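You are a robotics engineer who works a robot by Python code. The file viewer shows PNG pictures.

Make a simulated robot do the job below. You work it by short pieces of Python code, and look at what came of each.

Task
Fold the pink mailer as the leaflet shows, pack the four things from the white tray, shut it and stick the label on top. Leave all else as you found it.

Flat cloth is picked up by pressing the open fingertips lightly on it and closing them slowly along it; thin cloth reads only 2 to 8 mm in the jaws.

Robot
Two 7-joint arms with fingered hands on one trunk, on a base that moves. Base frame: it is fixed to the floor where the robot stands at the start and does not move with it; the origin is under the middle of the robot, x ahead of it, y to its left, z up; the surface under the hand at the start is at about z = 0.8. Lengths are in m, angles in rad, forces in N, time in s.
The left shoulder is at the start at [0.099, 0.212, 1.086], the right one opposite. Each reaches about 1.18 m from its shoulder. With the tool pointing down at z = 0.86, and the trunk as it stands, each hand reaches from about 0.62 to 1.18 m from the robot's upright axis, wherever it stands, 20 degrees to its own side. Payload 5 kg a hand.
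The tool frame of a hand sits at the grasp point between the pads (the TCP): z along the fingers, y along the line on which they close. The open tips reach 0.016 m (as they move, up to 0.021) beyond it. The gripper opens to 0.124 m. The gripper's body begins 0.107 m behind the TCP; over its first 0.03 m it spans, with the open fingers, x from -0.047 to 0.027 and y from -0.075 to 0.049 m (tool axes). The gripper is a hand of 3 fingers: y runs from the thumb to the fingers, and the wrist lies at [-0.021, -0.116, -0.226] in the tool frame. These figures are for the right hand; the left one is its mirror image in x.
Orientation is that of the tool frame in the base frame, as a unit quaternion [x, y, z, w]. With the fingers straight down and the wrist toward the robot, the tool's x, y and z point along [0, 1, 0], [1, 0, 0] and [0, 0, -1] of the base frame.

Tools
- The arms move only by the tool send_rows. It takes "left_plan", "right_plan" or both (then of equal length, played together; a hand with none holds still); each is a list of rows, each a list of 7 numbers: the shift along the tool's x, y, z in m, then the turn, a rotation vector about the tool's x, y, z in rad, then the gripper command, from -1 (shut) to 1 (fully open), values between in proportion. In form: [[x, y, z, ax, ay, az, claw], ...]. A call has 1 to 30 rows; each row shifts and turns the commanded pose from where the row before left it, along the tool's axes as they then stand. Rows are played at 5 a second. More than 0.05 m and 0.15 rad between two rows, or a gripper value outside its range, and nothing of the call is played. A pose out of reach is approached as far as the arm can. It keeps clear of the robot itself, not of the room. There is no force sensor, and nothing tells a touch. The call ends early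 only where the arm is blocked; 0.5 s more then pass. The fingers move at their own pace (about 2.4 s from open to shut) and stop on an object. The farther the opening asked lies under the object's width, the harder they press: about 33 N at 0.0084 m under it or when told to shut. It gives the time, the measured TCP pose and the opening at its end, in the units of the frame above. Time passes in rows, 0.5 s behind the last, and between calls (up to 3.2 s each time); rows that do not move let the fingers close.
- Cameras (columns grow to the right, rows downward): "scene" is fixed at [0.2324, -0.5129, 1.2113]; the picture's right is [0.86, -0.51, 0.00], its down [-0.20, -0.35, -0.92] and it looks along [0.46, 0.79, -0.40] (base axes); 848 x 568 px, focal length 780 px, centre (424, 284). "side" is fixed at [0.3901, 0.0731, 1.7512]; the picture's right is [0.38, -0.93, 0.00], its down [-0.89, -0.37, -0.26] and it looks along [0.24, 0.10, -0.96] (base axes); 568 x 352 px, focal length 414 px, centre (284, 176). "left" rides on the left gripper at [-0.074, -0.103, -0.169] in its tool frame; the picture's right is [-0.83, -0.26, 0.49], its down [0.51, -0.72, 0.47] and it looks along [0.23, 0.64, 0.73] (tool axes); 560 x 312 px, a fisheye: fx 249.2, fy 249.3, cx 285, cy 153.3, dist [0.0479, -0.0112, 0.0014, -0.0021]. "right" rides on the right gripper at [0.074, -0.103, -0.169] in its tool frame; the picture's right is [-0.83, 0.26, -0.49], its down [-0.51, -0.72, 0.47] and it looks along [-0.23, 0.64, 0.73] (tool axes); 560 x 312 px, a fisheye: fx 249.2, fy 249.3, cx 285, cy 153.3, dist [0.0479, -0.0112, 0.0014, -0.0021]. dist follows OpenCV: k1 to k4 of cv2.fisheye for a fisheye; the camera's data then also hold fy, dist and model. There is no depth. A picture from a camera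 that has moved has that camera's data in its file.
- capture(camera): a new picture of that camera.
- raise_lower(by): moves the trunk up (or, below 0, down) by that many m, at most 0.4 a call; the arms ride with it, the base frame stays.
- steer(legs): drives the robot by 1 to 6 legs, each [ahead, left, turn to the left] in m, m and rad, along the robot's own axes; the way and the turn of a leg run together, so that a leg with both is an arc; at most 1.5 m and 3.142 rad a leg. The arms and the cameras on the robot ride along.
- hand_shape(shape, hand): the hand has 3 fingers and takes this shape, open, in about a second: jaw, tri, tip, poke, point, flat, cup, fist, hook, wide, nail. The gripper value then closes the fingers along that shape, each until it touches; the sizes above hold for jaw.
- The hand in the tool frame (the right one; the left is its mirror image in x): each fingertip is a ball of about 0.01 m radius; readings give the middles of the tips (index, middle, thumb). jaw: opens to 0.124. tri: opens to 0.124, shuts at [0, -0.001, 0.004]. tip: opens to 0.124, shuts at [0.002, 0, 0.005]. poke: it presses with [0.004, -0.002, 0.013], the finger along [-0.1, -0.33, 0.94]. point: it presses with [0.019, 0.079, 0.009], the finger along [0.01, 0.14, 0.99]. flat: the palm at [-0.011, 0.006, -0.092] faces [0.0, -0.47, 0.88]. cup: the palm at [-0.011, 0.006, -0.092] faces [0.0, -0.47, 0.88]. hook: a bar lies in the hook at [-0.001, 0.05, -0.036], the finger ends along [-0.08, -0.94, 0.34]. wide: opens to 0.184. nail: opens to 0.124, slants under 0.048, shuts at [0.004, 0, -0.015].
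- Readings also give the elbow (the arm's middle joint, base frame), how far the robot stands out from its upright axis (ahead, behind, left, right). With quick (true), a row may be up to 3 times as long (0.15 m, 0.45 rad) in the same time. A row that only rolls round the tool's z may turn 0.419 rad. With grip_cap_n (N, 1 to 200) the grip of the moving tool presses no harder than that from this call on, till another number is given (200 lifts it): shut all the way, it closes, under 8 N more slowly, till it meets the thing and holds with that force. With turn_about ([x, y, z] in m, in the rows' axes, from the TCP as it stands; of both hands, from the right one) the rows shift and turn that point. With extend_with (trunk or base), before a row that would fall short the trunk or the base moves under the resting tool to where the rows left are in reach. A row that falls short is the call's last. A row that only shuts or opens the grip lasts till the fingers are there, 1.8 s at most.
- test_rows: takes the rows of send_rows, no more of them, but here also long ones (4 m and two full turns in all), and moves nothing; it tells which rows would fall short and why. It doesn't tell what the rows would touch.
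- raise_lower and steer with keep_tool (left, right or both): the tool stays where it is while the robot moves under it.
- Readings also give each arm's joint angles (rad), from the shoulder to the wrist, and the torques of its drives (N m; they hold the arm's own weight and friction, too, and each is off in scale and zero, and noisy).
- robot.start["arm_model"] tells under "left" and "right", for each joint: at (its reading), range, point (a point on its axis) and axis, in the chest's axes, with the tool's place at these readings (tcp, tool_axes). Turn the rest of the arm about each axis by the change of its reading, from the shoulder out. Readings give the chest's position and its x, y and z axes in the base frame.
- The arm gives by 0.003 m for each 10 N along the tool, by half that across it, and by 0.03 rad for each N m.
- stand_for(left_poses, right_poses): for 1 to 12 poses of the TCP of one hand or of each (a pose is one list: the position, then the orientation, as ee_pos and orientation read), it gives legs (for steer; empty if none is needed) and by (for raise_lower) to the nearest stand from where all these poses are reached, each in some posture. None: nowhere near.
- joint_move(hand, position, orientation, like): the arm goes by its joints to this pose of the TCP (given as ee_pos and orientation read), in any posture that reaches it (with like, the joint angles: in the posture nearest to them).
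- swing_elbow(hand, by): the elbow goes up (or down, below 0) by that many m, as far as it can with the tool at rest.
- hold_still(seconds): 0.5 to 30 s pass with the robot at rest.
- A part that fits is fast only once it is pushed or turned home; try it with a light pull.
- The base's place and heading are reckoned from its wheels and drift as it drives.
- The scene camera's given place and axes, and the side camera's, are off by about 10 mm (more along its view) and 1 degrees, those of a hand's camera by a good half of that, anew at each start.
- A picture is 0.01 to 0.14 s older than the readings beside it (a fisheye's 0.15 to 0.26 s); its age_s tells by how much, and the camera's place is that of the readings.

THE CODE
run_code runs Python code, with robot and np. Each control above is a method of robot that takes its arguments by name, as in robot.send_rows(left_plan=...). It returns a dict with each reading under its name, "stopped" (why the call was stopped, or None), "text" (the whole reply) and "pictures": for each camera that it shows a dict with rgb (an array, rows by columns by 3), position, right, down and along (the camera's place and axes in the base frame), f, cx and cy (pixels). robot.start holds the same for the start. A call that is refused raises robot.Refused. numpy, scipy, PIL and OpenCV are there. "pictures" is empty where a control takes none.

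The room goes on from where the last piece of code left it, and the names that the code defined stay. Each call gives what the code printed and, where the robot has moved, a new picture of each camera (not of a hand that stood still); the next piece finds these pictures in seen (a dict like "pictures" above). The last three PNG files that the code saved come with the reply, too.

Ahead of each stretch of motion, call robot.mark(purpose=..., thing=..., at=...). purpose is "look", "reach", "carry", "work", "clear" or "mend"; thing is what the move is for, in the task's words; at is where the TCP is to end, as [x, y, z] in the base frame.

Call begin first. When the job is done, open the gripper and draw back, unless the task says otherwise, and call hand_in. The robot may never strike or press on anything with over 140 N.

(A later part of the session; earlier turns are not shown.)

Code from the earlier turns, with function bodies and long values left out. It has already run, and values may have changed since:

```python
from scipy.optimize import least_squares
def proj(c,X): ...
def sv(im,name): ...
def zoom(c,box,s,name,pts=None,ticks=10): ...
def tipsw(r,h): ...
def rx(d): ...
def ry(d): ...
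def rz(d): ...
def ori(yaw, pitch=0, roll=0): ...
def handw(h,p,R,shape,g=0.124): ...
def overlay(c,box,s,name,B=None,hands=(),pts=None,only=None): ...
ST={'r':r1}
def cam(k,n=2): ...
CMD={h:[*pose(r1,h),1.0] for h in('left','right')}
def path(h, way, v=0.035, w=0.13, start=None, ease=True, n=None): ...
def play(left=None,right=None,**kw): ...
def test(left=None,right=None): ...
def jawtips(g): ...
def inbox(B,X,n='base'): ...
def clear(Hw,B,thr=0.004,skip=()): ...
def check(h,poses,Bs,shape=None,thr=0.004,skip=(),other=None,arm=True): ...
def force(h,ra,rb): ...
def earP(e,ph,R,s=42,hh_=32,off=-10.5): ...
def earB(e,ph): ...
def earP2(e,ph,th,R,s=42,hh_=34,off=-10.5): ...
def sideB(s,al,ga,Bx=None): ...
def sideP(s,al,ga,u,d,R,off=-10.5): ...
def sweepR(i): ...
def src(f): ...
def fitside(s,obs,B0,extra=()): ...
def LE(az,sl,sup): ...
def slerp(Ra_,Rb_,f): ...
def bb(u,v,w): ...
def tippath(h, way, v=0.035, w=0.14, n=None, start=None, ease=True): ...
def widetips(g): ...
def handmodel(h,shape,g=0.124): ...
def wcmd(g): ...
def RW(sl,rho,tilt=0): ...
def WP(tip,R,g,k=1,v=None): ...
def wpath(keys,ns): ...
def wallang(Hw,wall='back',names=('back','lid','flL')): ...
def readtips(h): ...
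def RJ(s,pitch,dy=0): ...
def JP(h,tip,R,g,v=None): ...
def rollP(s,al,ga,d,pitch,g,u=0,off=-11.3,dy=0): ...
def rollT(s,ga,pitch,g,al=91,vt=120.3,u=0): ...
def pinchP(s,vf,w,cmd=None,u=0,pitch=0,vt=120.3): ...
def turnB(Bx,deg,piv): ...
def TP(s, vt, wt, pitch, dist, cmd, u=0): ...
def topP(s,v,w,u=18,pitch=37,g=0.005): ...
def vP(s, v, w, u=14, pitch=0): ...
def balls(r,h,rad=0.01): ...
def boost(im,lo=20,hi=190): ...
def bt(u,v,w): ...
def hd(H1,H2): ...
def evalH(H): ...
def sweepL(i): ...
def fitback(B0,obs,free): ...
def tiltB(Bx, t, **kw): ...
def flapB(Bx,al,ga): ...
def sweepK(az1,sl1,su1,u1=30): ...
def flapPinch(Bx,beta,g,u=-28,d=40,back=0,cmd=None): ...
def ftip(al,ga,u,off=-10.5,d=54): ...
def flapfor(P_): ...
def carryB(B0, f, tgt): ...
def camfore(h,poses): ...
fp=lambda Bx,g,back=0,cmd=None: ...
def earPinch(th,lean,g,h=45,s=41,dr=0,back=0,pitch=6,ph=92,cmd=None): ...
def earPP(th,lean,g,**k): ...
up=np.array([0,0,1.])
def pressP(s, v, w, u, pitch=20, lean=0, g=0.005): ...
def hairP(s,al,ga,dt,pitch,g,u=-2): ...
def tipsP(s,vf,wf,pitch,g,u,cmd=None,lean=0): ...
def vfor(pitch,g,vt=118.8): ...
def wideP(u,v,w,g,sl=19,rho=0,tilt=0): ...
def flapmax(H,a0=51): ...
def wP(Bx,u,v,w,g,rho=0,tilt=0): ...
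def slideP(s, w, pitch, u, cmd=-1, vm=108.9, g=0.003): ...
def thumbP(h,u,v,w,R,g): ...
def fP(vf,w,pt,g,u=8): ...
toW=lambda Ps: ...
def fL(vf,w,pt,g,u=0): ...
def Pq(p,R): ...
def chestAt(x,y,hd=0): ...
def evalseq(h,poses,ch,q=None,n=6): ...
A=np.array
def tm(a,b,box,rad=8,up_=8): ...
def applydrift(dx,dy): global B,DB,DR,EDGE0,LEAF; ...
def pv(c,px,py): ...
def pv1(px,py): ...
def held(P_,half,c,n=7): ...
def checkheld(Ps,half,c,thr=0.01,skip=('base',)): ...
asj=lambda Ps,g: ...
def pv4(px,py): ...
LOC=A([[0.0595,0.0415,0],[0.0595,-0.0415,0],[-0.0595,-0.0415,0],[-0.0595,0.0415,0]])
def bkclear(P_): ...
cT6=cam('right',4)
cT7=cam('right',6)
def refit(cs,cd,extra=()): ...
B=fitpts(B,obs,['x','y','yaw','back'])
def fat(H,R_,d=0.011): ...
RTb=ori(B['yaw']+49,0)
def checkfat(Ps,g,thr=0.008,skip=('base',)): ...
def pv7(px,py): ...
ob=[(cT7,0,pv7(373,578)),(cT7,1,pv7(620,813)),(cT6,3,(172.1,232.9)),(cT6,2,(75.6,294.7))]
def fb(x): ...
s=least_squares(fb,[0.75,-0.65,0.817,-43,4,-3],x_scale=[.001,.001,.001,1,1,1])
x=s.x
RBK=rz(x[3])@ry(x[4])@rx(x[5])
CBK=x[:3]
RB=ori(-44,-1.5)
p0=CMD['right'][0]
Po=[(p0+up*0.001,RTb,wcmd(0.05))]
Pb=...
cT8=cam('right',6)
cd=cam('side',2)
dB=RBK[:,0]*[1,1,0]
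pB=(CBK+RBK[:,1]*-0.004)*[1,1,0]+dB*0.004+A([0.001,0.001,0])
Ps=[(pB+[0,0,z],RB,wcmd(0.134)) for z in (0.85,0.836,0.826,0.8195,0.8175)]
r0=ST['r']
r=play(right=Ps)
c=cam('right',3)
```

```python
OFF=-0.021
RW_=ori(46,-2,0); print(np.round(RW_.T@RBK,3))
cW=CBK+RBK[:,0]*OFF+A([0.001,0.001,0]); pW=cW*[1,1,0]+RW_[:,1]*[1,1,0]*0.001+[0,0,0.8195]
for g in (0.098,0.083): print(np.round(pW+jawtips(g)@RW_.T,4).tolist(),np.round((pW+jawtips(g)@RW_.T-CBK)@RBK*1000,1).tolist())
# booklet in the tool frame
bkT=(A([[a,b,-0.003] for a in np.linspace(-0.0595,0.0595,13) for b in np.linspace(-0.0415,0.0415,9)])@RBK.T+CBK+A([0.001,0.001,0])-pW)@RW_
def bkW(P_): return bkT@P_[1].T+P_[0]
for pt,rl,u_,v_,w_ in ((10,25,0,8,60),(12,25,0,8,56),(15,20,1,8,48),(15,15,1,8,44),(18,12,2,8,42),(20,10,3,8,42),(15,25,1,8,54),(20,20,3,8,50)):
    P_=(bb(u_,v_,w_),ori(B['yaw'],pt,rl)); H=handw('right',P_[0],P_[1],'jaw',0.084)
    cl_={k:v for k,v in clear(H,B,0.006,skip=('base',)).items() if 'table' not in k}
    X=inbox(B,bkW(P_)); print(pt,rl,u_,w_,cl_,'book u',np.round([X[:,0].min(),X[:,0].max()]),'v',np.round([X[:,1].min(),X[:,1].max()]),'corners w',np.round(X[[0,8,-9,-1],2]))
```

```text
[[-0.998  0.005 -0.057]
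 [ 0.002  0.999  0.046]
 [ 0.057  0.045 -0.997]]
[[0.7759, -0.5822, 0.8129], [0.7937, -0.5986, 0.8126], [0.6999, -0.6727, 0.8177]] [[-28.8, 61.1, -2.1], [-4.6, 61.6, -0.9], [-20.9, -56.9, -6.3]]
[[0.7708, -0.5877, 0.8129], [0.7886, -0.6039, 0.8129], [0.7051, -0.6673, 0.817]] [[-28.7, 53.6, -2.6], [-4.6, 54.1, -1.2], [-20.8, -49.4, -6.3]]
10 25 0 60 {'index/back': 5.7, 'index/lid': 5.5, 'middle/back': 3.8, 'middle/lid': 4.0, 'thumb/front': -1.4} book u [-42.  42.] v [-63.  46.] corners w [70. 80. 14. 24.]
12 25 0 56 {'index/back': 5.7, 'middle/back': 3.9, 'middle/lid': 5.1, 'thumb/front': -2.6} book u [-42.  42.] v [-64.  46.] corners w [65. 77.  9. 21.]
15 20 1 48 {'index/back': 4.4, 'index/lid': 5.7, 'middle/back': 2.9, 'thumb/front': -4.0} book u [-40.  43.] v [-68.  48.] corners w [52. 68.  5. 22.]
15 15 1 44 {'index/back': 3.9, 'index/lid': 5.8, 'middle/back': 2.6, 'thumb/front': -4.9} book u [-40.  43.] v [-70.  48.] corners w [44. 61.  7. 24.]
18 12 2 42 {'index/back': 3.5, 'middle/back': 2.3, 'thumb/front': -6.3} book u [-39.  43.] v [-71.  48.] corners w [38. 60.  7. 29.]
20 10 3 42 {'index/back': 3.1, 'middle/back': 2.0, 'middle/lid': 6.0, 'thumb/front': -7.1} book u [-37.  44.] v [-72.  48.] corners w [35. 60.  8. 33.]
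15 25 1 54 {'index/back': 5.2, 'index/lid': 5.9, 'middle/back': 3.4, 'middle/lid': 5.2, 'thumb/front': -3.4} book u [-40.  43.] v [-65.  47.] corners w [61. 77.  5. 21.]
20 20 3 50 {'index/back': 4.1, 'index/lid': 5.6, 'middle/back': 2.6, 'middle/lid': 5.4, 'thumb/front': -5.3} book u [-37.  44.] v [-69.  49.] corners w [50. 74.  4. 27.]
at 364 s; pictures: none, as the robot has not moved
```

```python
p0=CMD['right'][0]
Ps=path('right',[(p0+up*0.022,ori(-42,-1.5),wcmd(0.134),0.015),(p0*[1,1,0]+[-0.002,0.002,0.852],ori(-20,-1.5),wcmd(0.125)),(pW*[1,1,0]+[0,0,0.851],ori(36,-2),wcmd(0.10)),(pW*[1,1,0]+[0,0,0.838],RW_,wcmd(0.098)),(pW+up*-0.0005,RW_,wcmd(0.098),0.008)],v=0.03,w=0.148)
bkp=A([[a,b,-0.003] for a in np.linspace(-0.0595,0.0595,25) for b in np.linspace(-0.0415,0.0415,18)])@RBK.T+CBK
print(len(Ps),[bkclear(P_) for P_ in Ps],camfore('right',Ps)[-1])
robot.mark(purpose='mend',thing='booklet: take it across its width',at=list(map(float,pW)))
r=play(right=Ps); print(np.round(tipsw(r,'right'),4),r['right_fingertips'])
print(np.round((tipsw(r,'right')-CBK)@RBK*1000,1))
c=cam('right',3); zoom(c,(160,80,400,312),4,'a.png')
```

```text
16 [2.6, 12.5, 14.4, 16.3, 17.4, 16.0, 16.1, 17.2, 18.4, 19.3, 19.6, 16.9, 8.9, 4.3, 1.2, -0.2] 96
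right p [ 0.7404 -0.629   0.8209] err mm [-0.9  0.8  1.9] deg [ 0.1 -0.2  0.1] w 0.0985 q [ 1.6   1.01 -0.74  1.46  1.53 -1.29 -0.54] tq [48.45, 17.19, 18.0, 5.8, 0.33, 0.66, -0.03]
t 367.7 stopped None chest [-0.0013, -0.2005, 1.097]
[[ 0.7744 -0.5818  0.8148]
 [ 0.7914 -0.5973  0.8146]
 [ 0.6985 -0.6723  0.8178]] [[0.0083, 0.0577, 0.0043], [-0.0147, 0.0584, 0.0045], [0.0001, -0.0601, 0.005]]
[[-30.3  60.2  -0.3]
 [ -7.3  60.8   0.9]
 [-22.2 -57.5  -6.3]]
at 368 s; pictures: scene, right, side, a.png
```

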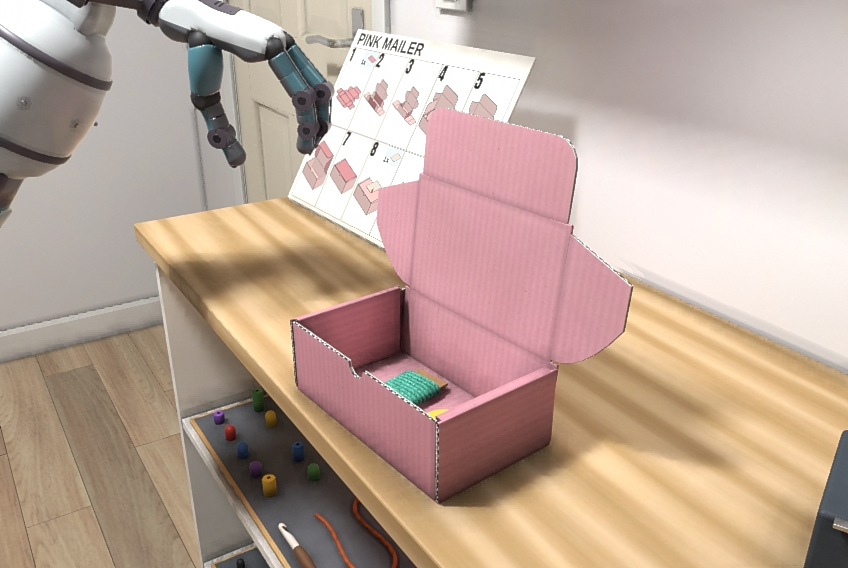

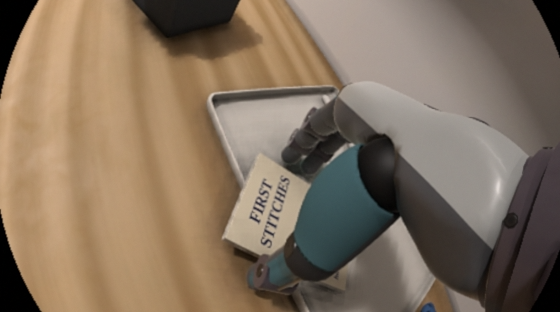

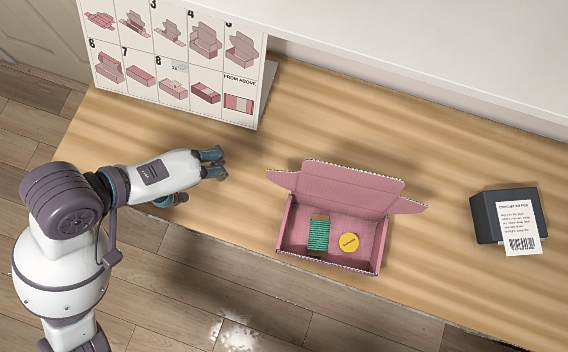

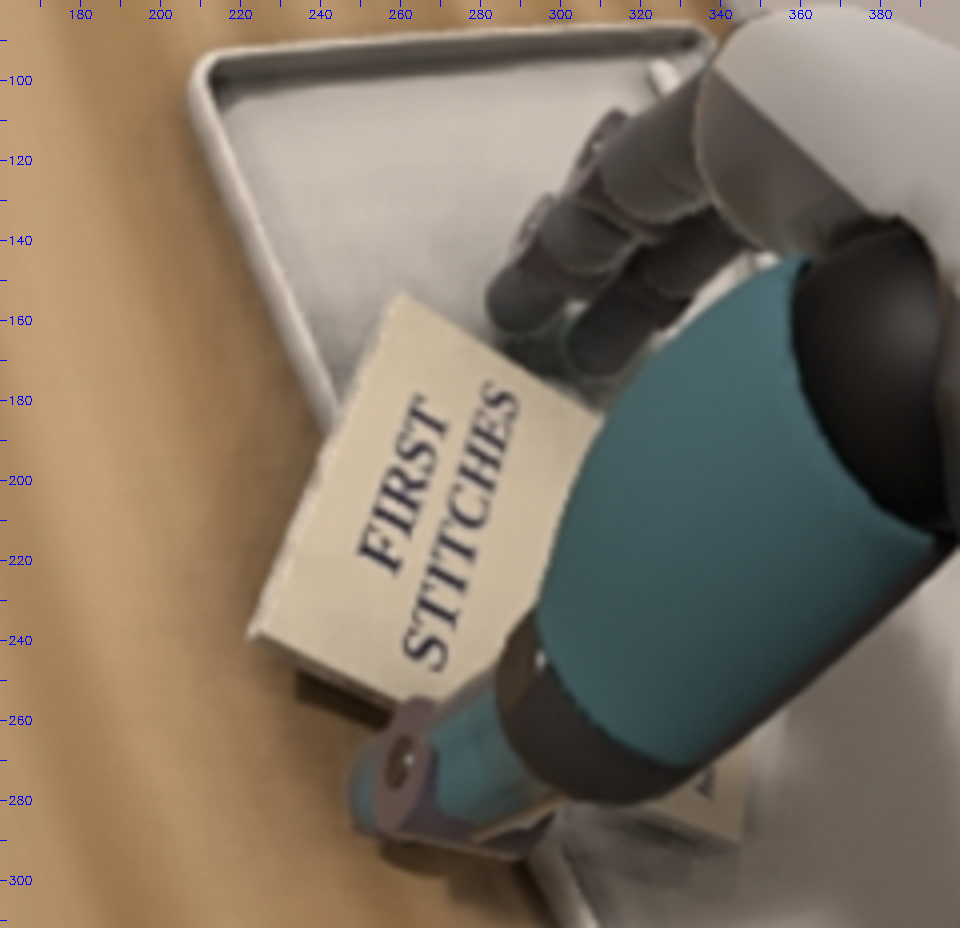

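```python
pG=pW+up*-0.002-RW_[:,1]*[1,1,0]*0.0005
r=play(right=[(pG,RW_,wcmd(0.088)),(pG,RW_,-1.0),(pG,RW_,-1.0)],grip_cap_n=12); print(np.round(tipsw(r,'right'),4),r['right_fingertips'])
c1=cam('right',1); c1=cam('right',3)
robot.mark(purpose='carry',thing='booklet',at=list(map(float,bb(2,8,60))))
r=play(right=[(pG+up*z,RW_,-1.0) for z in (0.003,0.009,0.018,0.03,0.042)]); print(np.round(tipsw(r,'right'),4),r['right_fingertips'])
c2=cam('right',1); c2=cam('right',3)
sv(np.hstack([zoom(c1,(200,130,360,310),4,None),zoom(c2,(200,130,360,310),4,None)]),'a.png')
print(tm(c1['rgb'],c2['rgb'],(252,180,285,240),rad=6))
```

```text
right p [ 0.7401 -0.6291  0.8206] err mm [-0.8  1.1  3.1] deg [ 0.1 -0.5  0.1] w 0.0806 q [ 1.6   1.01 -0.74  1.46  1.53 -1.29 -0.54] tq [47.34, 18.25, 17.05, 6.1, 0.25, 0.41, -0.04]
t 369.2 stopped None chest [-0.0013, -0.2007, 1.0971]
[[ 0.7669 -0.5892  0.8142]
 [ 0.7859 -0.6044  0.8155]
 [ 0.7033 -0.6681  0.8173]] [[0.0084, 0.0475, 0.005], [-0.0158, 0.0497, 0.0038], [-0.0005, -0.0535, 0.0048]]
right p [ 0.7409 -0.6295  0.859 ] err mm [-0.   0.7 -0.5] deg [ 0.   0.  -0.1] w 0.0799 q [ 1.65  1.   -0.73  1.46  1.53 -1.35 -0.51] tq [52.72, 15.08, 18.42, 6.64, 0.51, 0.89, 0.09]
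t 370.8 stopped None chest [-0.0014, -0.2014, 1.0968]
[[ 0.7677 -0.5897  0.8524]
 [ 0.7862 -0.6061  0.8533]
 [ 0.7046 -0.6667  0.8573]] [[0.0084, 0.0475, 0.005], [-0.0163, 0.0485, 0.004], [0.0002, -0.0519, 0.0035]]
(array([ 0.25, -0.75]), 0.9898928999900818)
at 371 s; pictures: scene, right, side, a.png
```

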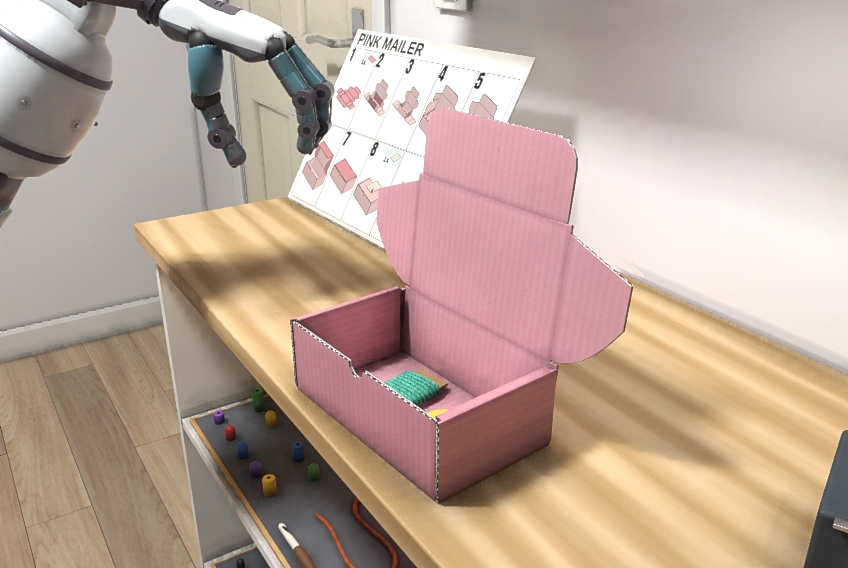

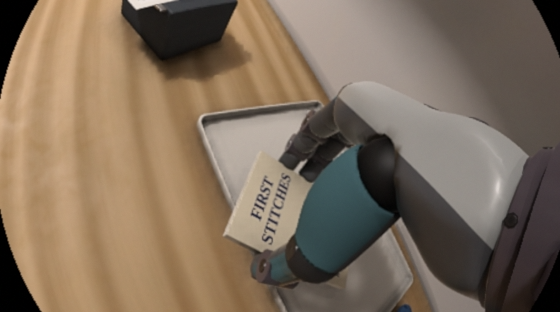

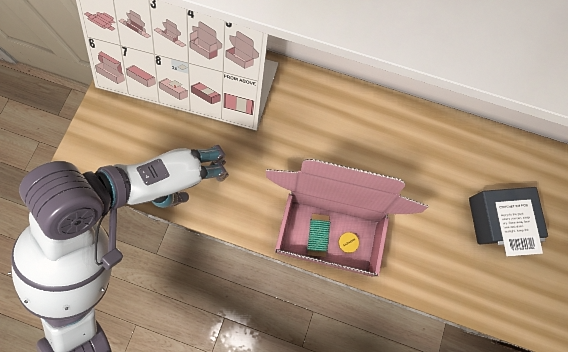

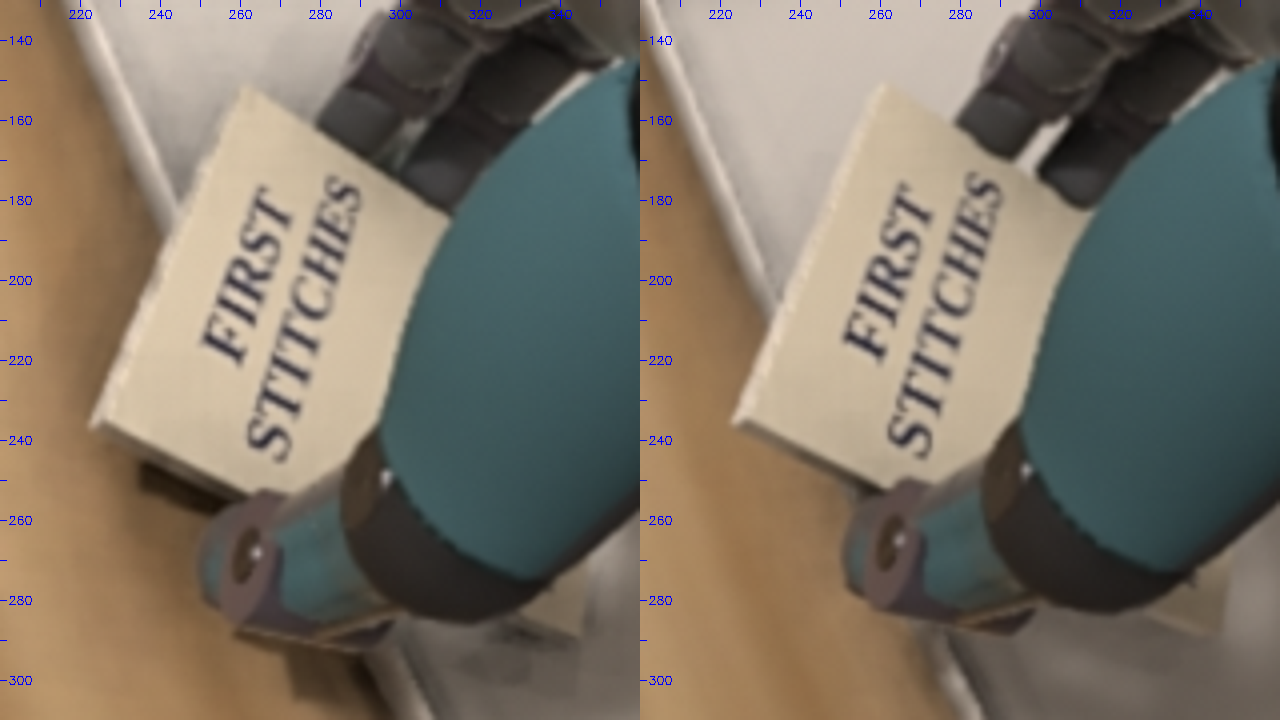

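```python
YU=B['yaw']
Pc=path('right',[(A([0.70,-0.60,0.895]),ori(42,-1,0),-1.0),(A([0.58,-0.47,0.925]),ori(30,2,2),-1.0),(A([0.535,-0.25,0.935]),ori(18,6,5),-1.0),(bb(-10,-50,135),ori(YU+2,9,10),-1.0),(bb(-1,6,108),ori(YU,10,18),-1.0,0.025)],v=0.036,w=0.1)
Pd=path('right',[(bb(2,8,88),ori(YU,10,22),-1.0,0.012),(bb(2,8,59),ori(YU,10,25),-1.0,0.01)],start=Pc[-1],w=0.06)
print(len(Pc),len(Pd)); check('right',asj(Pc+Pd,0.081),B,shape='jaw',thr=0.01,skip=('base',)); checkfat(Pc+Pd,0.081)
w={}
for i,P_ in enumerate(Pc+Pd):
    for k,d in clear({'bk':np.c_[bkW(P_),np.full(len(bkT),0.003)]},B,0.012).items():
        if k not in w or d<w[k][0]: w[k]=(d,i)
print(w); test(right=Pc+Pd)
```

```text
23 6
right 29 {'middle/lid': (3.4, 28), 'thumb/front': (1.5, 28), 'index/lid': (4.7, 28), 'middle/back': (3.0, 28), 'index/back': (5.0, 28)}
   q range [ 1.58  0.24 -1.39  1.52  0.49 -1.76 -0.45] [ 1.96  1.19 -0.7   2.37  1.53 -1.26  1.77]
fat {'index/lid': (-3.7, 28), 'middle/lid': (-5.1, 28), 'thumb/front': (1.5, 28), 'middle/back': (-3.6, 28), 'index/back': (1.0, 28)}
{'bk/table': (11.3, 28), 'bk/base': (9.1, 28)}
every row is in reach
right fingertips at the last pose, as now bent (base frame): [[0.572, 0.041, 0.867], [0.576, 0.019, 0.858], [0.475, 0.026, 0.849]]
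at 371 s; pictures: scene, side
```

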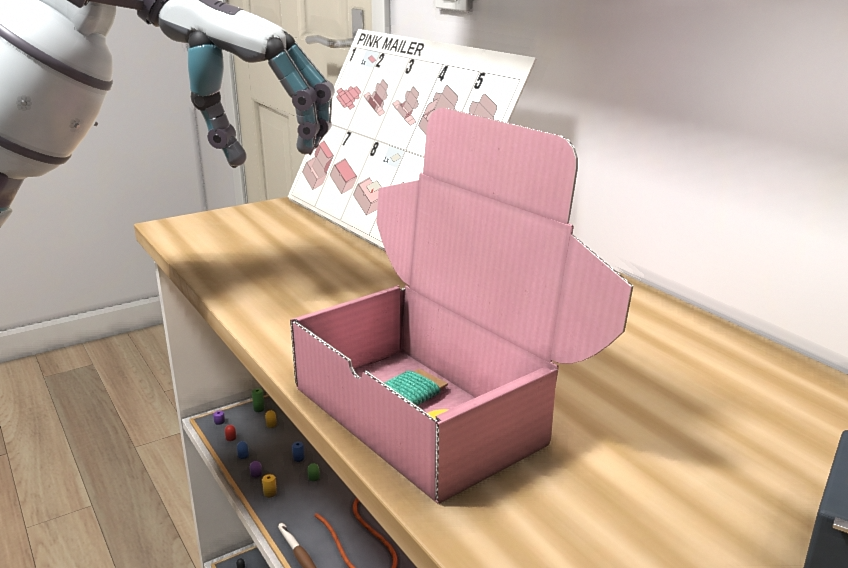

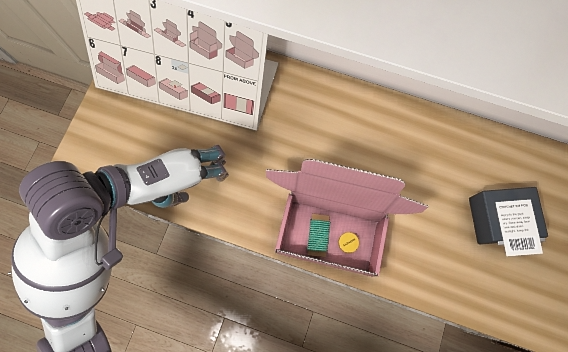

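```python
r=play(right=Pc); print(np.round(inbox(B,tipsw(r,'right')),1),r['right_fingertips'])
cd=cam('side',2); cl=cam('left',3); cr=cam('right',2)
overlay(cl,(300,0,480,190),5.5,'a.png',B,only=('front','back'),pts=tipsw(r,'right'))
print(tm(c2['rgb'],cr['rgb'],(252,180,285,240),rad=6))
```

```text
right p [0.5216 0.0269 0.9087] err mm [-2.7  2.  -1.1] deg [-0.2  0.3  0.2] w 0.0796 q [ 1.85  0.22 -1.24  2.16  0.55 -1.72  1.6 ] tq [52.6, -2.8, 17.7, 5.9, -1.1, 0.78, 0.15]
t 375.9 stopped None chest [-0.0013, -0.2014, 1.0968]
[[ 44.3  15.5 112.4]
 [ 46.3  -7.8 105.3]
 [-54.7  12.9  95.2]] [[0.0084, 0.0475, 0.005], [-0.0159, 0.0495, 0.005], [0.0008, -0.0527, 0.0037]]
(array([ 0. , -0.5]), 0.9412102699279785)
at 376 s; pictures: scene, right, side, a.png
```

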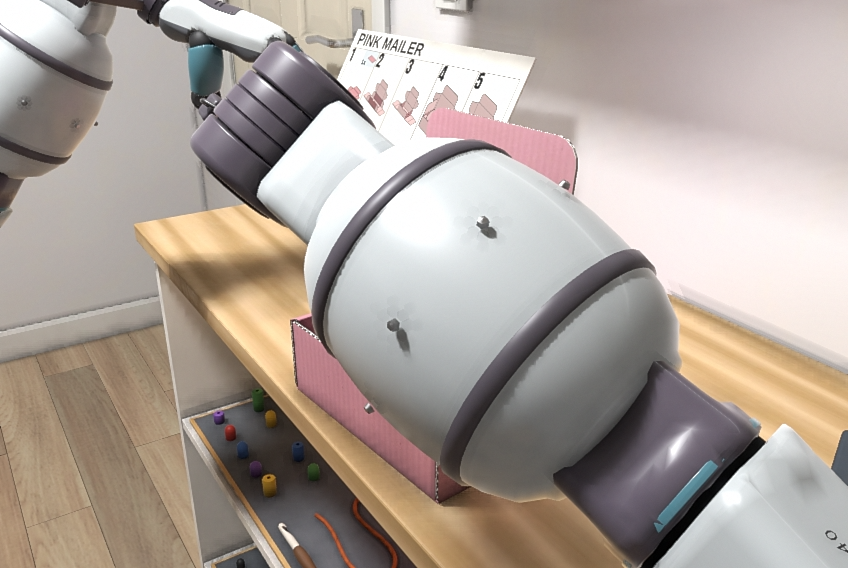

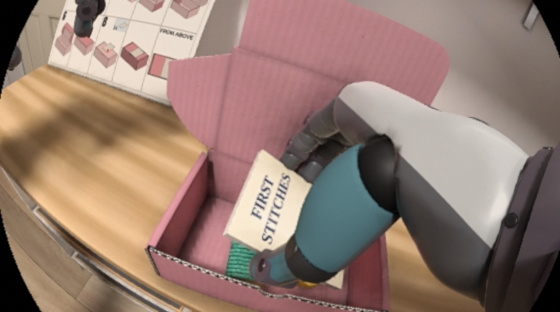

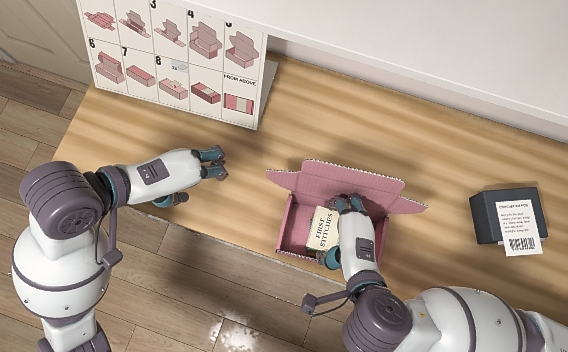

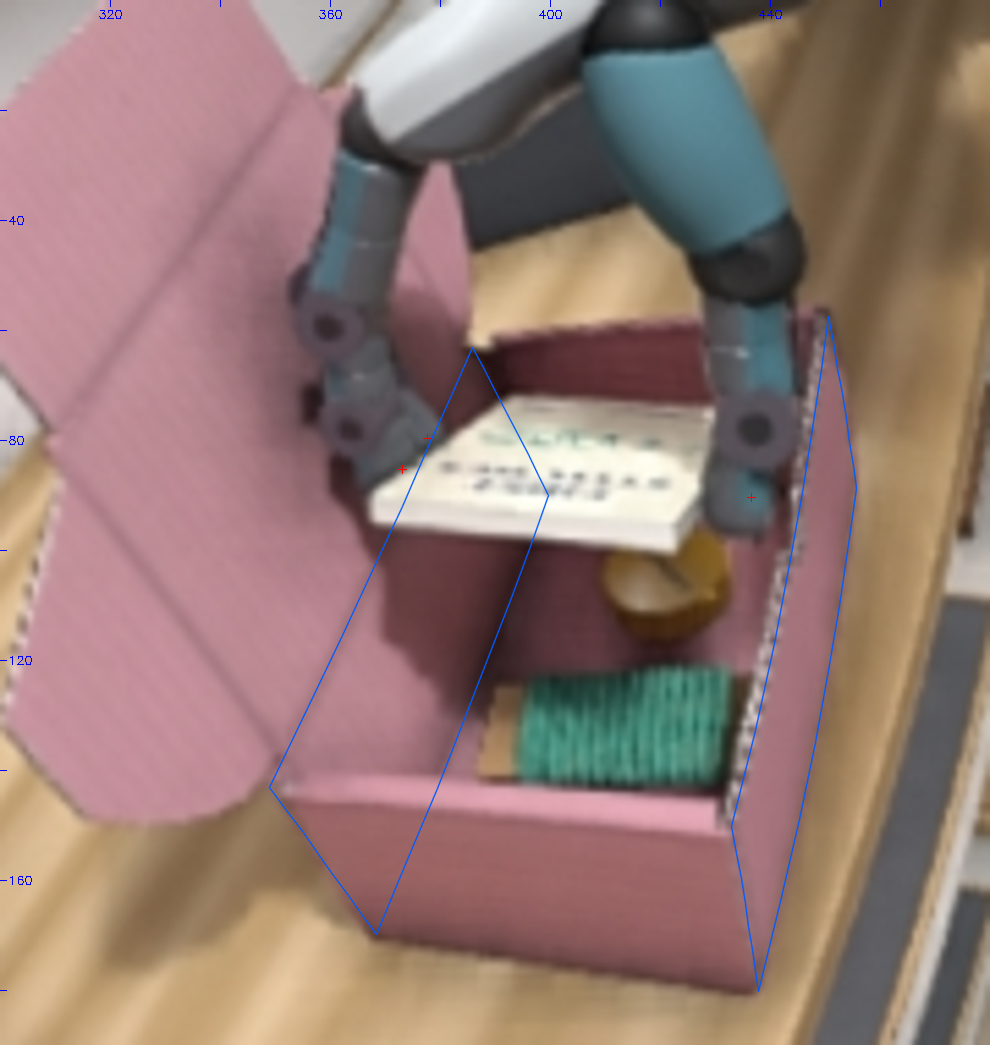

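```python
Pd=path('right',[(bb(6,8,97),ori(YU,10,20),-1.0,0.009),(bb(6.5,8,80),ori(YU,10,23),-1.0,0.012),(bb(6.5,8,58),ori(YU,10,25),-1.0,0.01)],w=0.06)
r0=ST['r']; r=play(right=Pd); print(np.round(inbox(B,tipsw(r,'right')),1),r['right_fingertips'],force('right',r0,r))
cl=cam('left',3); cr=cam('right',2)
overlay(cl,(300,0,480,190),5.5,'a.png',B,only=('front','back'),pts=tipsw(r,'right'))
print(tm(c2['rgb'],cr['rgb'],(252,180,285,240),rad=6))
```

```text
right p [0.5297 0.0275 0.8693] err mm [-1.7 -0.5  9.5] deg [-0.2  0.9  0.1] w 0.0796 q [ 1.75  0.28 -1.26  2.17  0.47 -1.57  1.64] tq [36.5, -1.36, 6.78, 2.92, 1.02, -0.49, -0.6]
t 378.0 stopped None chest [-0.0015, -0.2009, 1.0974]
[[ 53.4  15.   74.1]
 [ 53.1  -7.6  64. ]
 [-45.4  15.9  58.2]] [[0.0095, 0.0484, 0.0048], [-0.0152, 0.0483, 0.0044], [0.0032, -0.0514, 0.0038]] [-4.1 -5.  17.4]
(array([-1.625, -1.375]), 0.8975954055786133)
at 378 s; pictures: scene, right, side, a.png
```

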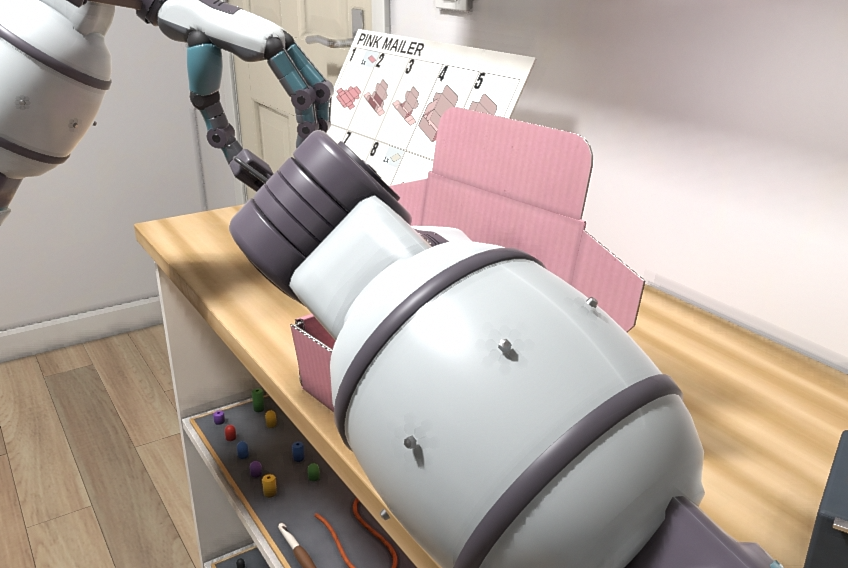

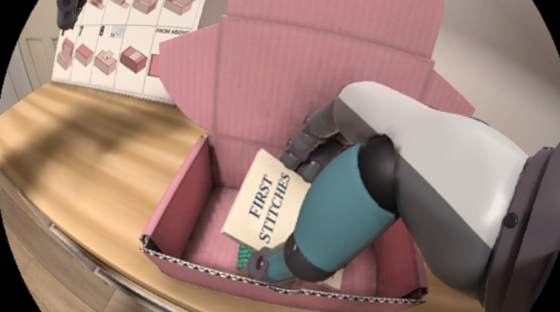

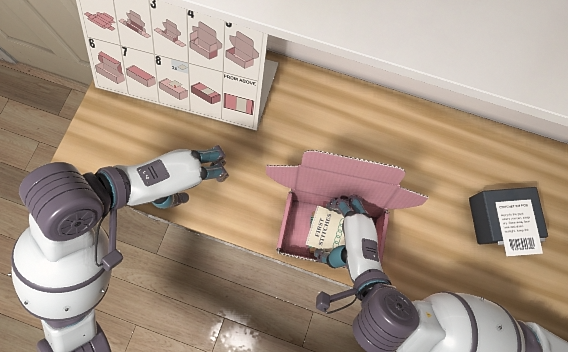

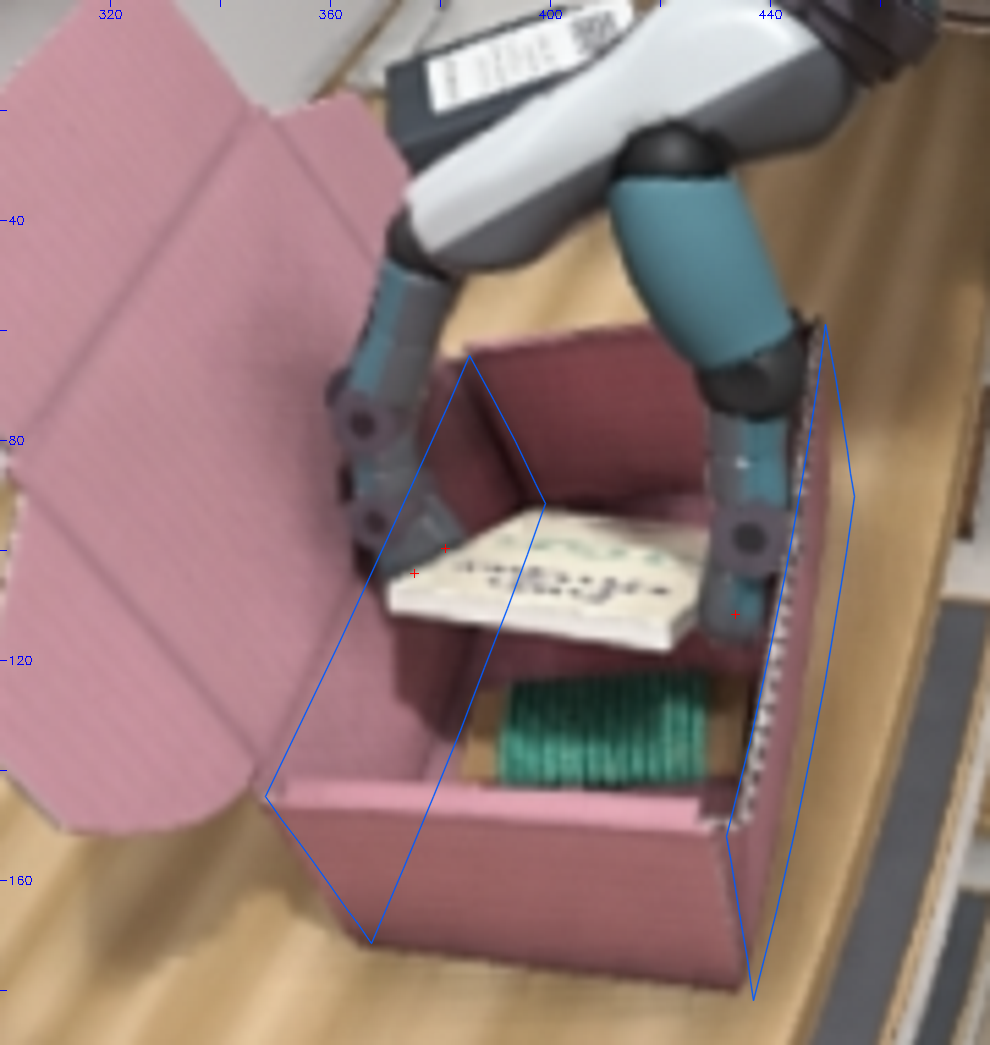

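```python
R1_=ori(YU,10,29)
Ps=[(bb(6.5,10,66),ori(YU,10,27),-1.0),(bb(7,12,72),R1_,-1.0),(bb(7,12,73),R1_,wcmd(0.089)),(bb(7,12,73),R1_,wcmd(0.089))]
robot.mark(purpose='clear',thing='booklet',at=list(map(float,bb(7,12,73))))
r=play(right=Ps); print(np.round(inbox(B,tipsw(r,'right')),1),r['right_fingertips'],force('right',r0,r))
cl=cam('left',1); cl=cam('left',3)
overlay(cl,(300,0,480,190),5.5,'a.png',B,only=('front','back'),pts=tipsw(r,'right'))
```

```text
right p [0.5296 0.0316 0.8737] err mm [-1.7 -0.4 -1.1] deg [-0.2  0.   0.4] w 0.0859 q [ 1.72  0.29 -1.24  2.18  0.44 -1.52  1.67] tq [50.69, -2.27, 17.82, 6.08, -0.98, 0.85, -0.05]
t 379.3 stopped None chest [0.0005, -0.1993, 1.0972]
[[ 57.9  18.8  80. ]
 [ 55.4  -2.3  66.8]
 [-47.1  19.6  61.5]] [[0.0097, 0.0526, 0.0052], [-0.0151, 0.0497, 0.0062], [0.002, -0.0538, 0.0038]] [ 0.2 -0.4  0.6]
at 379 s; pictures: scene, right, side, a.png
```

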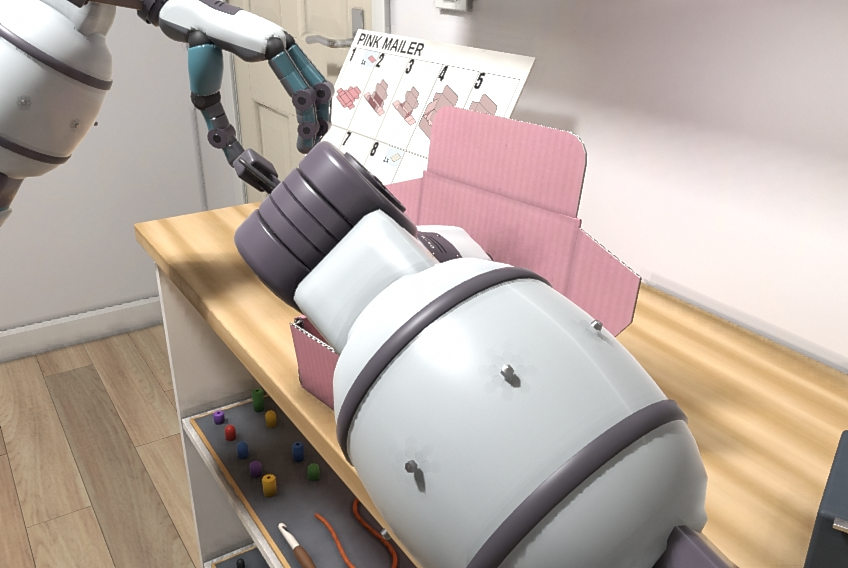

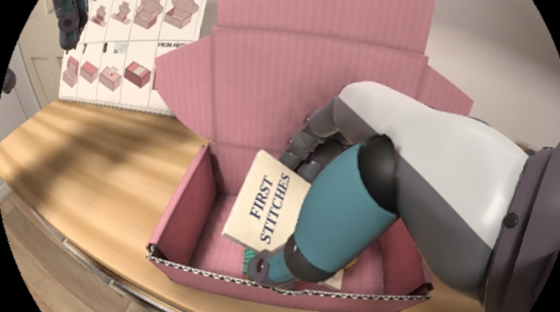

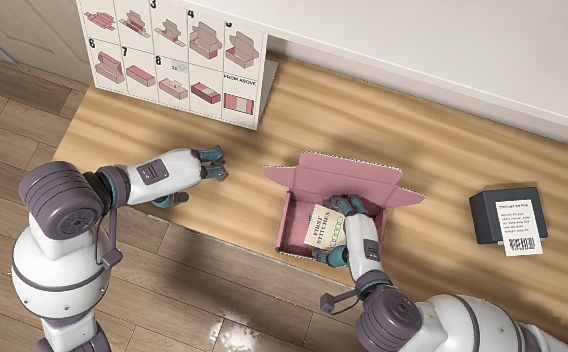

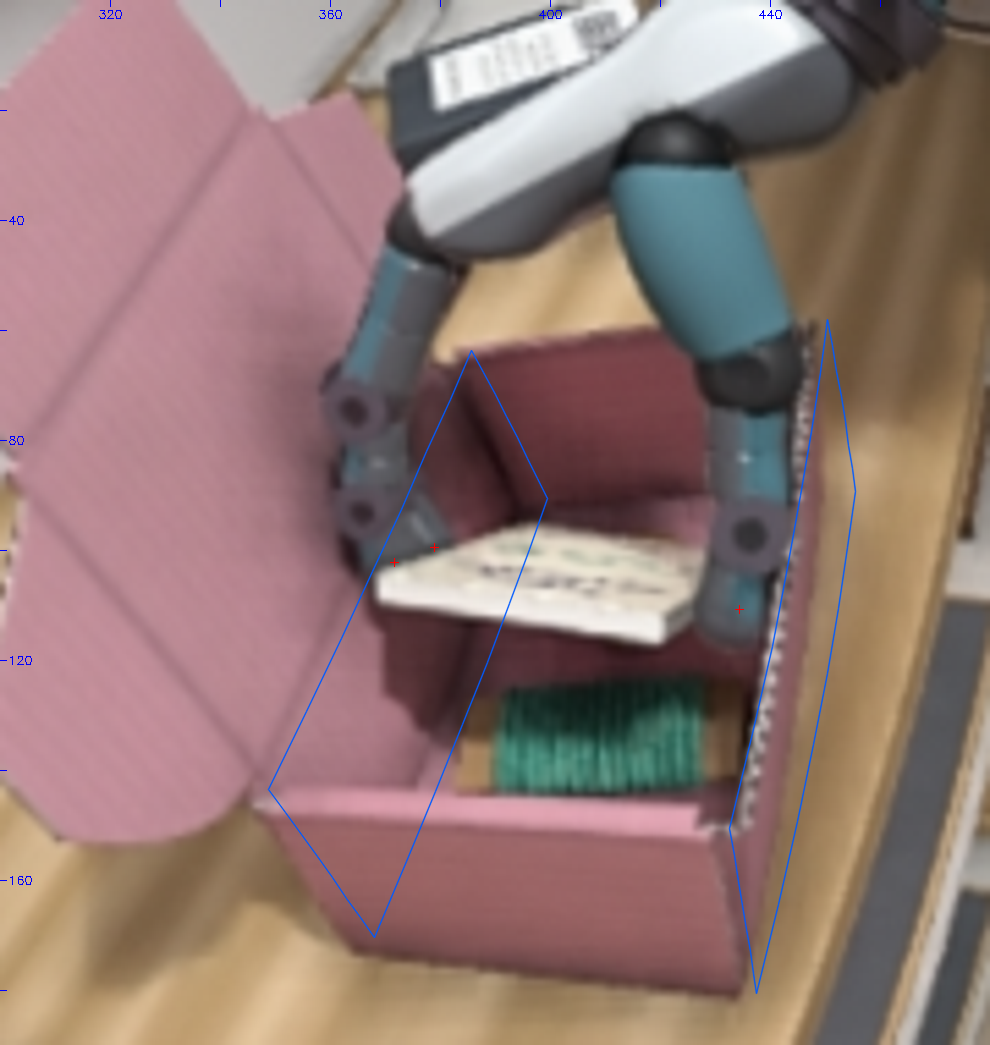

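```python
R2_=ori(YU,6,38)
Ps=[(bb(7,12,73),R1_,-1.0),(bb(7,13,79),ori(YU,8.5,32),-1.0),(bb(7,14,84),ori(YU,7,35.5),-1.0),(bb(7,14,86),R2_,-1.0)]
X=inbox(B,bkW(Ps[-1])); print(np.round(X[[0,8,-9,-1]]))
test(right=Ps)
robot.mark(purpose='mend',thing='booklet: free the fingers from the walls',at=list(map(float,Ps[-1][0])))
r=play(right=Ps); print(np.round(inbox(B,tipsw(r,'right')),1),r['right_fingertips'],force('right',r0,r))
cl=cam('left',1); cl=cam('left',3)
overlay(cl,(300,0,480,190),5.5,'a.png',B,only=('front','back'),pts=tipsw(r,'right'))
```

```text
[[-36.  46. 107.]
 [ 47.  44. 111.]
 [-35. -43.  28.]
 [ 48. -46.  33.]]
every row is in reach
right fingertips at the last pose, as now bent (base frame): [[0.58, 0.049, 0.893], [0.581, 0.031, 0.878], [0.476, 0.034, 0.881]]
right p [0.5288 0.0361 0.8869] err mm [-2.2  2.1 -0.9] deg [-0.1 -0.   0.2] w 0.079 q [ 1.67  0.32 -1.17  2.18  0.51 -1.39  1.69] tq [49.43, -1.82, 16.62, 7.38, -0.85, 1.16, -0.05]
t 380.6 stopped None chest [0.0005, -0.1993, 1.0968]
[[ 53.9  23.7  90.8]
 [ 54.    4.   75.1]
 [-46.8  21.8  77.5]] [[0.0091, 0.0486, 0.005], [-0.0161, 0.0486, 0.0052], [-0.0003, -0.0526, 0.004]] [ 1.3 -1.   0.3]
at 381 s; pictures: scene, right, side, a.png
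```

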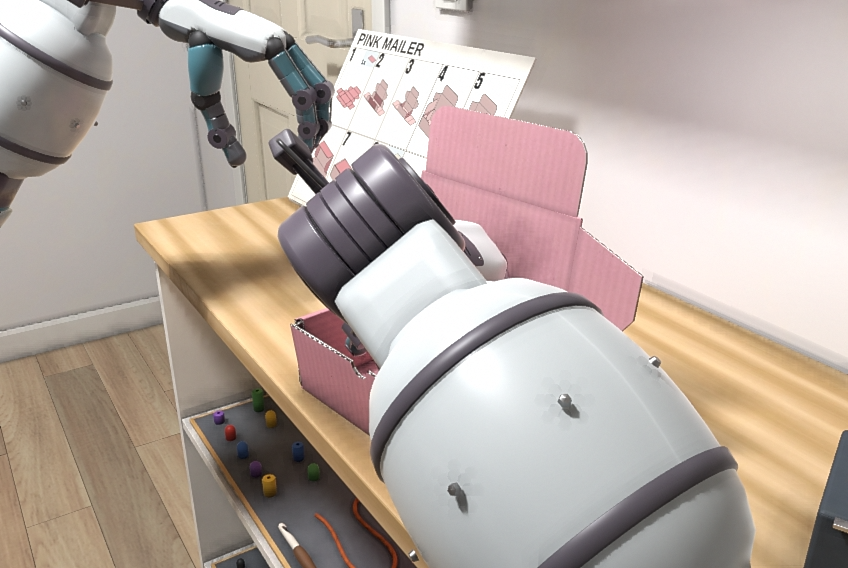

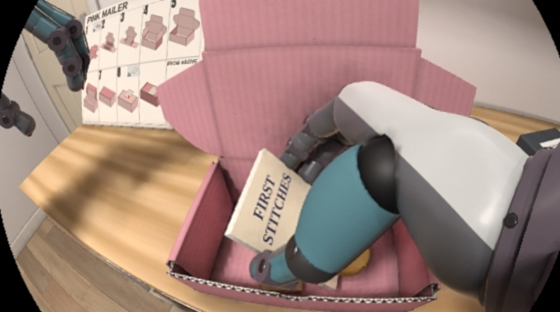

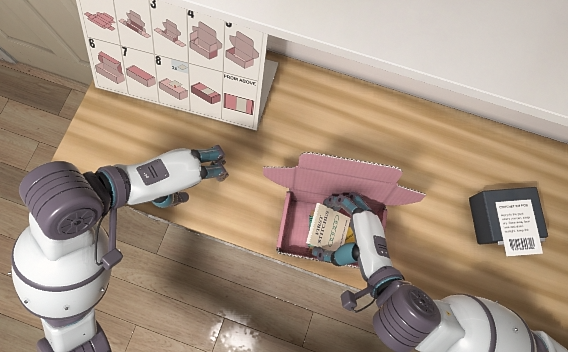

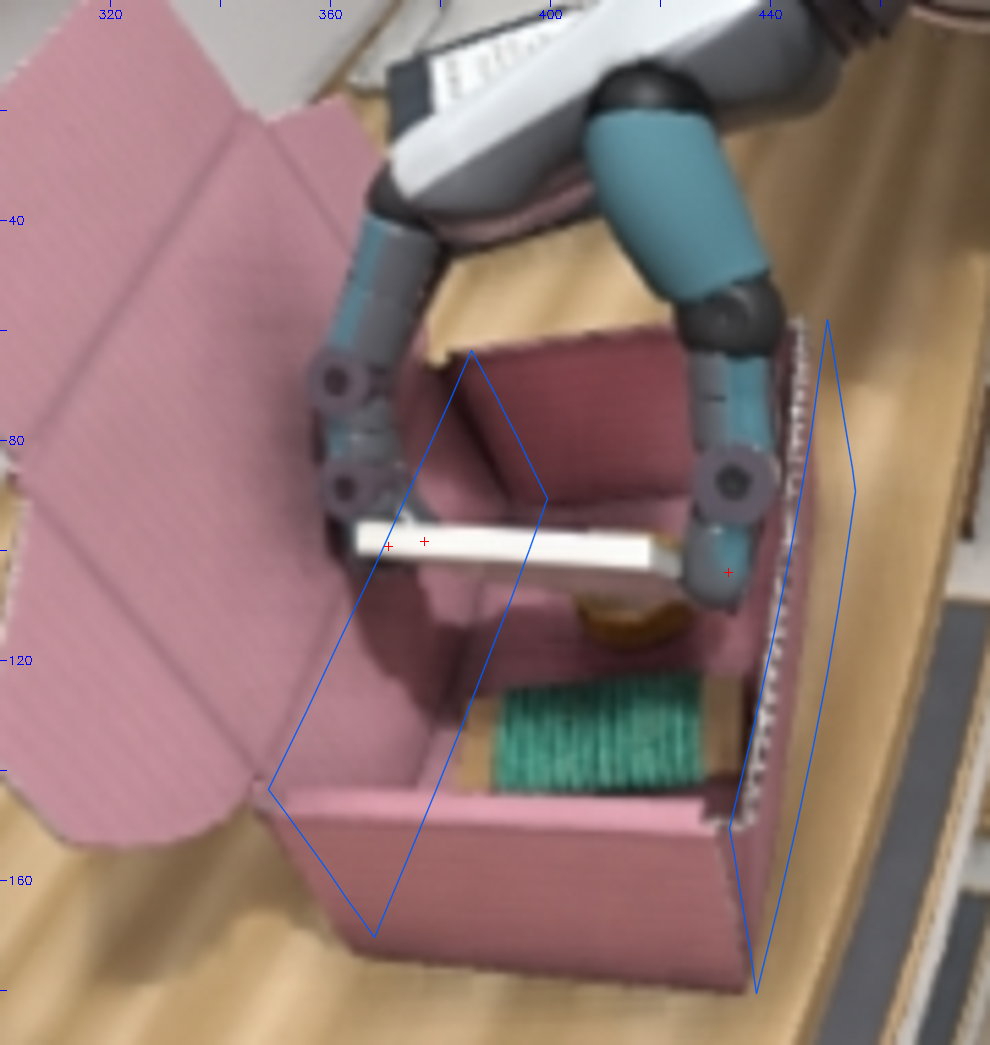

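```python
Ps=[(bb(8,12,84),R2_,wcmd(0.092)),(bb(8,12,84),R2_,wcmd(0.092))]
robot.mark(purpose='clear',thing='booklet',at=list(map(float,Ps[-1][0])))
r=play(right=Ps); print(np.round(inbox(B,tipsw(r,'right')),1),r['right_fingertips'],force('right',r0,r))
cl=cam('left',1); cl=cam('left',3); cd=cam('side',2)
overlay(cl,(300,0,480,190),5.5,'a.png',None,pts=tipsw(r,'right'))
zoom(cd,(240,140,440,300),5,'b.png')
```

```text
right p [0.531  0.034  0.8854] err mm [-1.3  1.9 -0.4] deg [-0.2 -0.   0. ] w 0.0854 q [ 1.66  0.33 -1.17  2.18  0.51 -1.38  1.69] tq [50.66, -2.11, 18.23, 7.49, -0.97, 0.82, -0.03]
t 381.5 stopped None chest [0.0006, -0.1993, 1.0968]
[[ 58.3  20.9  89.3]
 [ 58.3   0.9  74.3]
 [-48.6  20.2  76. ]] [[0.0089, 0.0511, 0.0051], [-0.0161, 0.0511, 0.0046], [0.0002, -0.0563, 0.0039]] [ 2.3  1.8 -1.1]
at 382 s; pictures: scene, right, side, a.png, b.png
```

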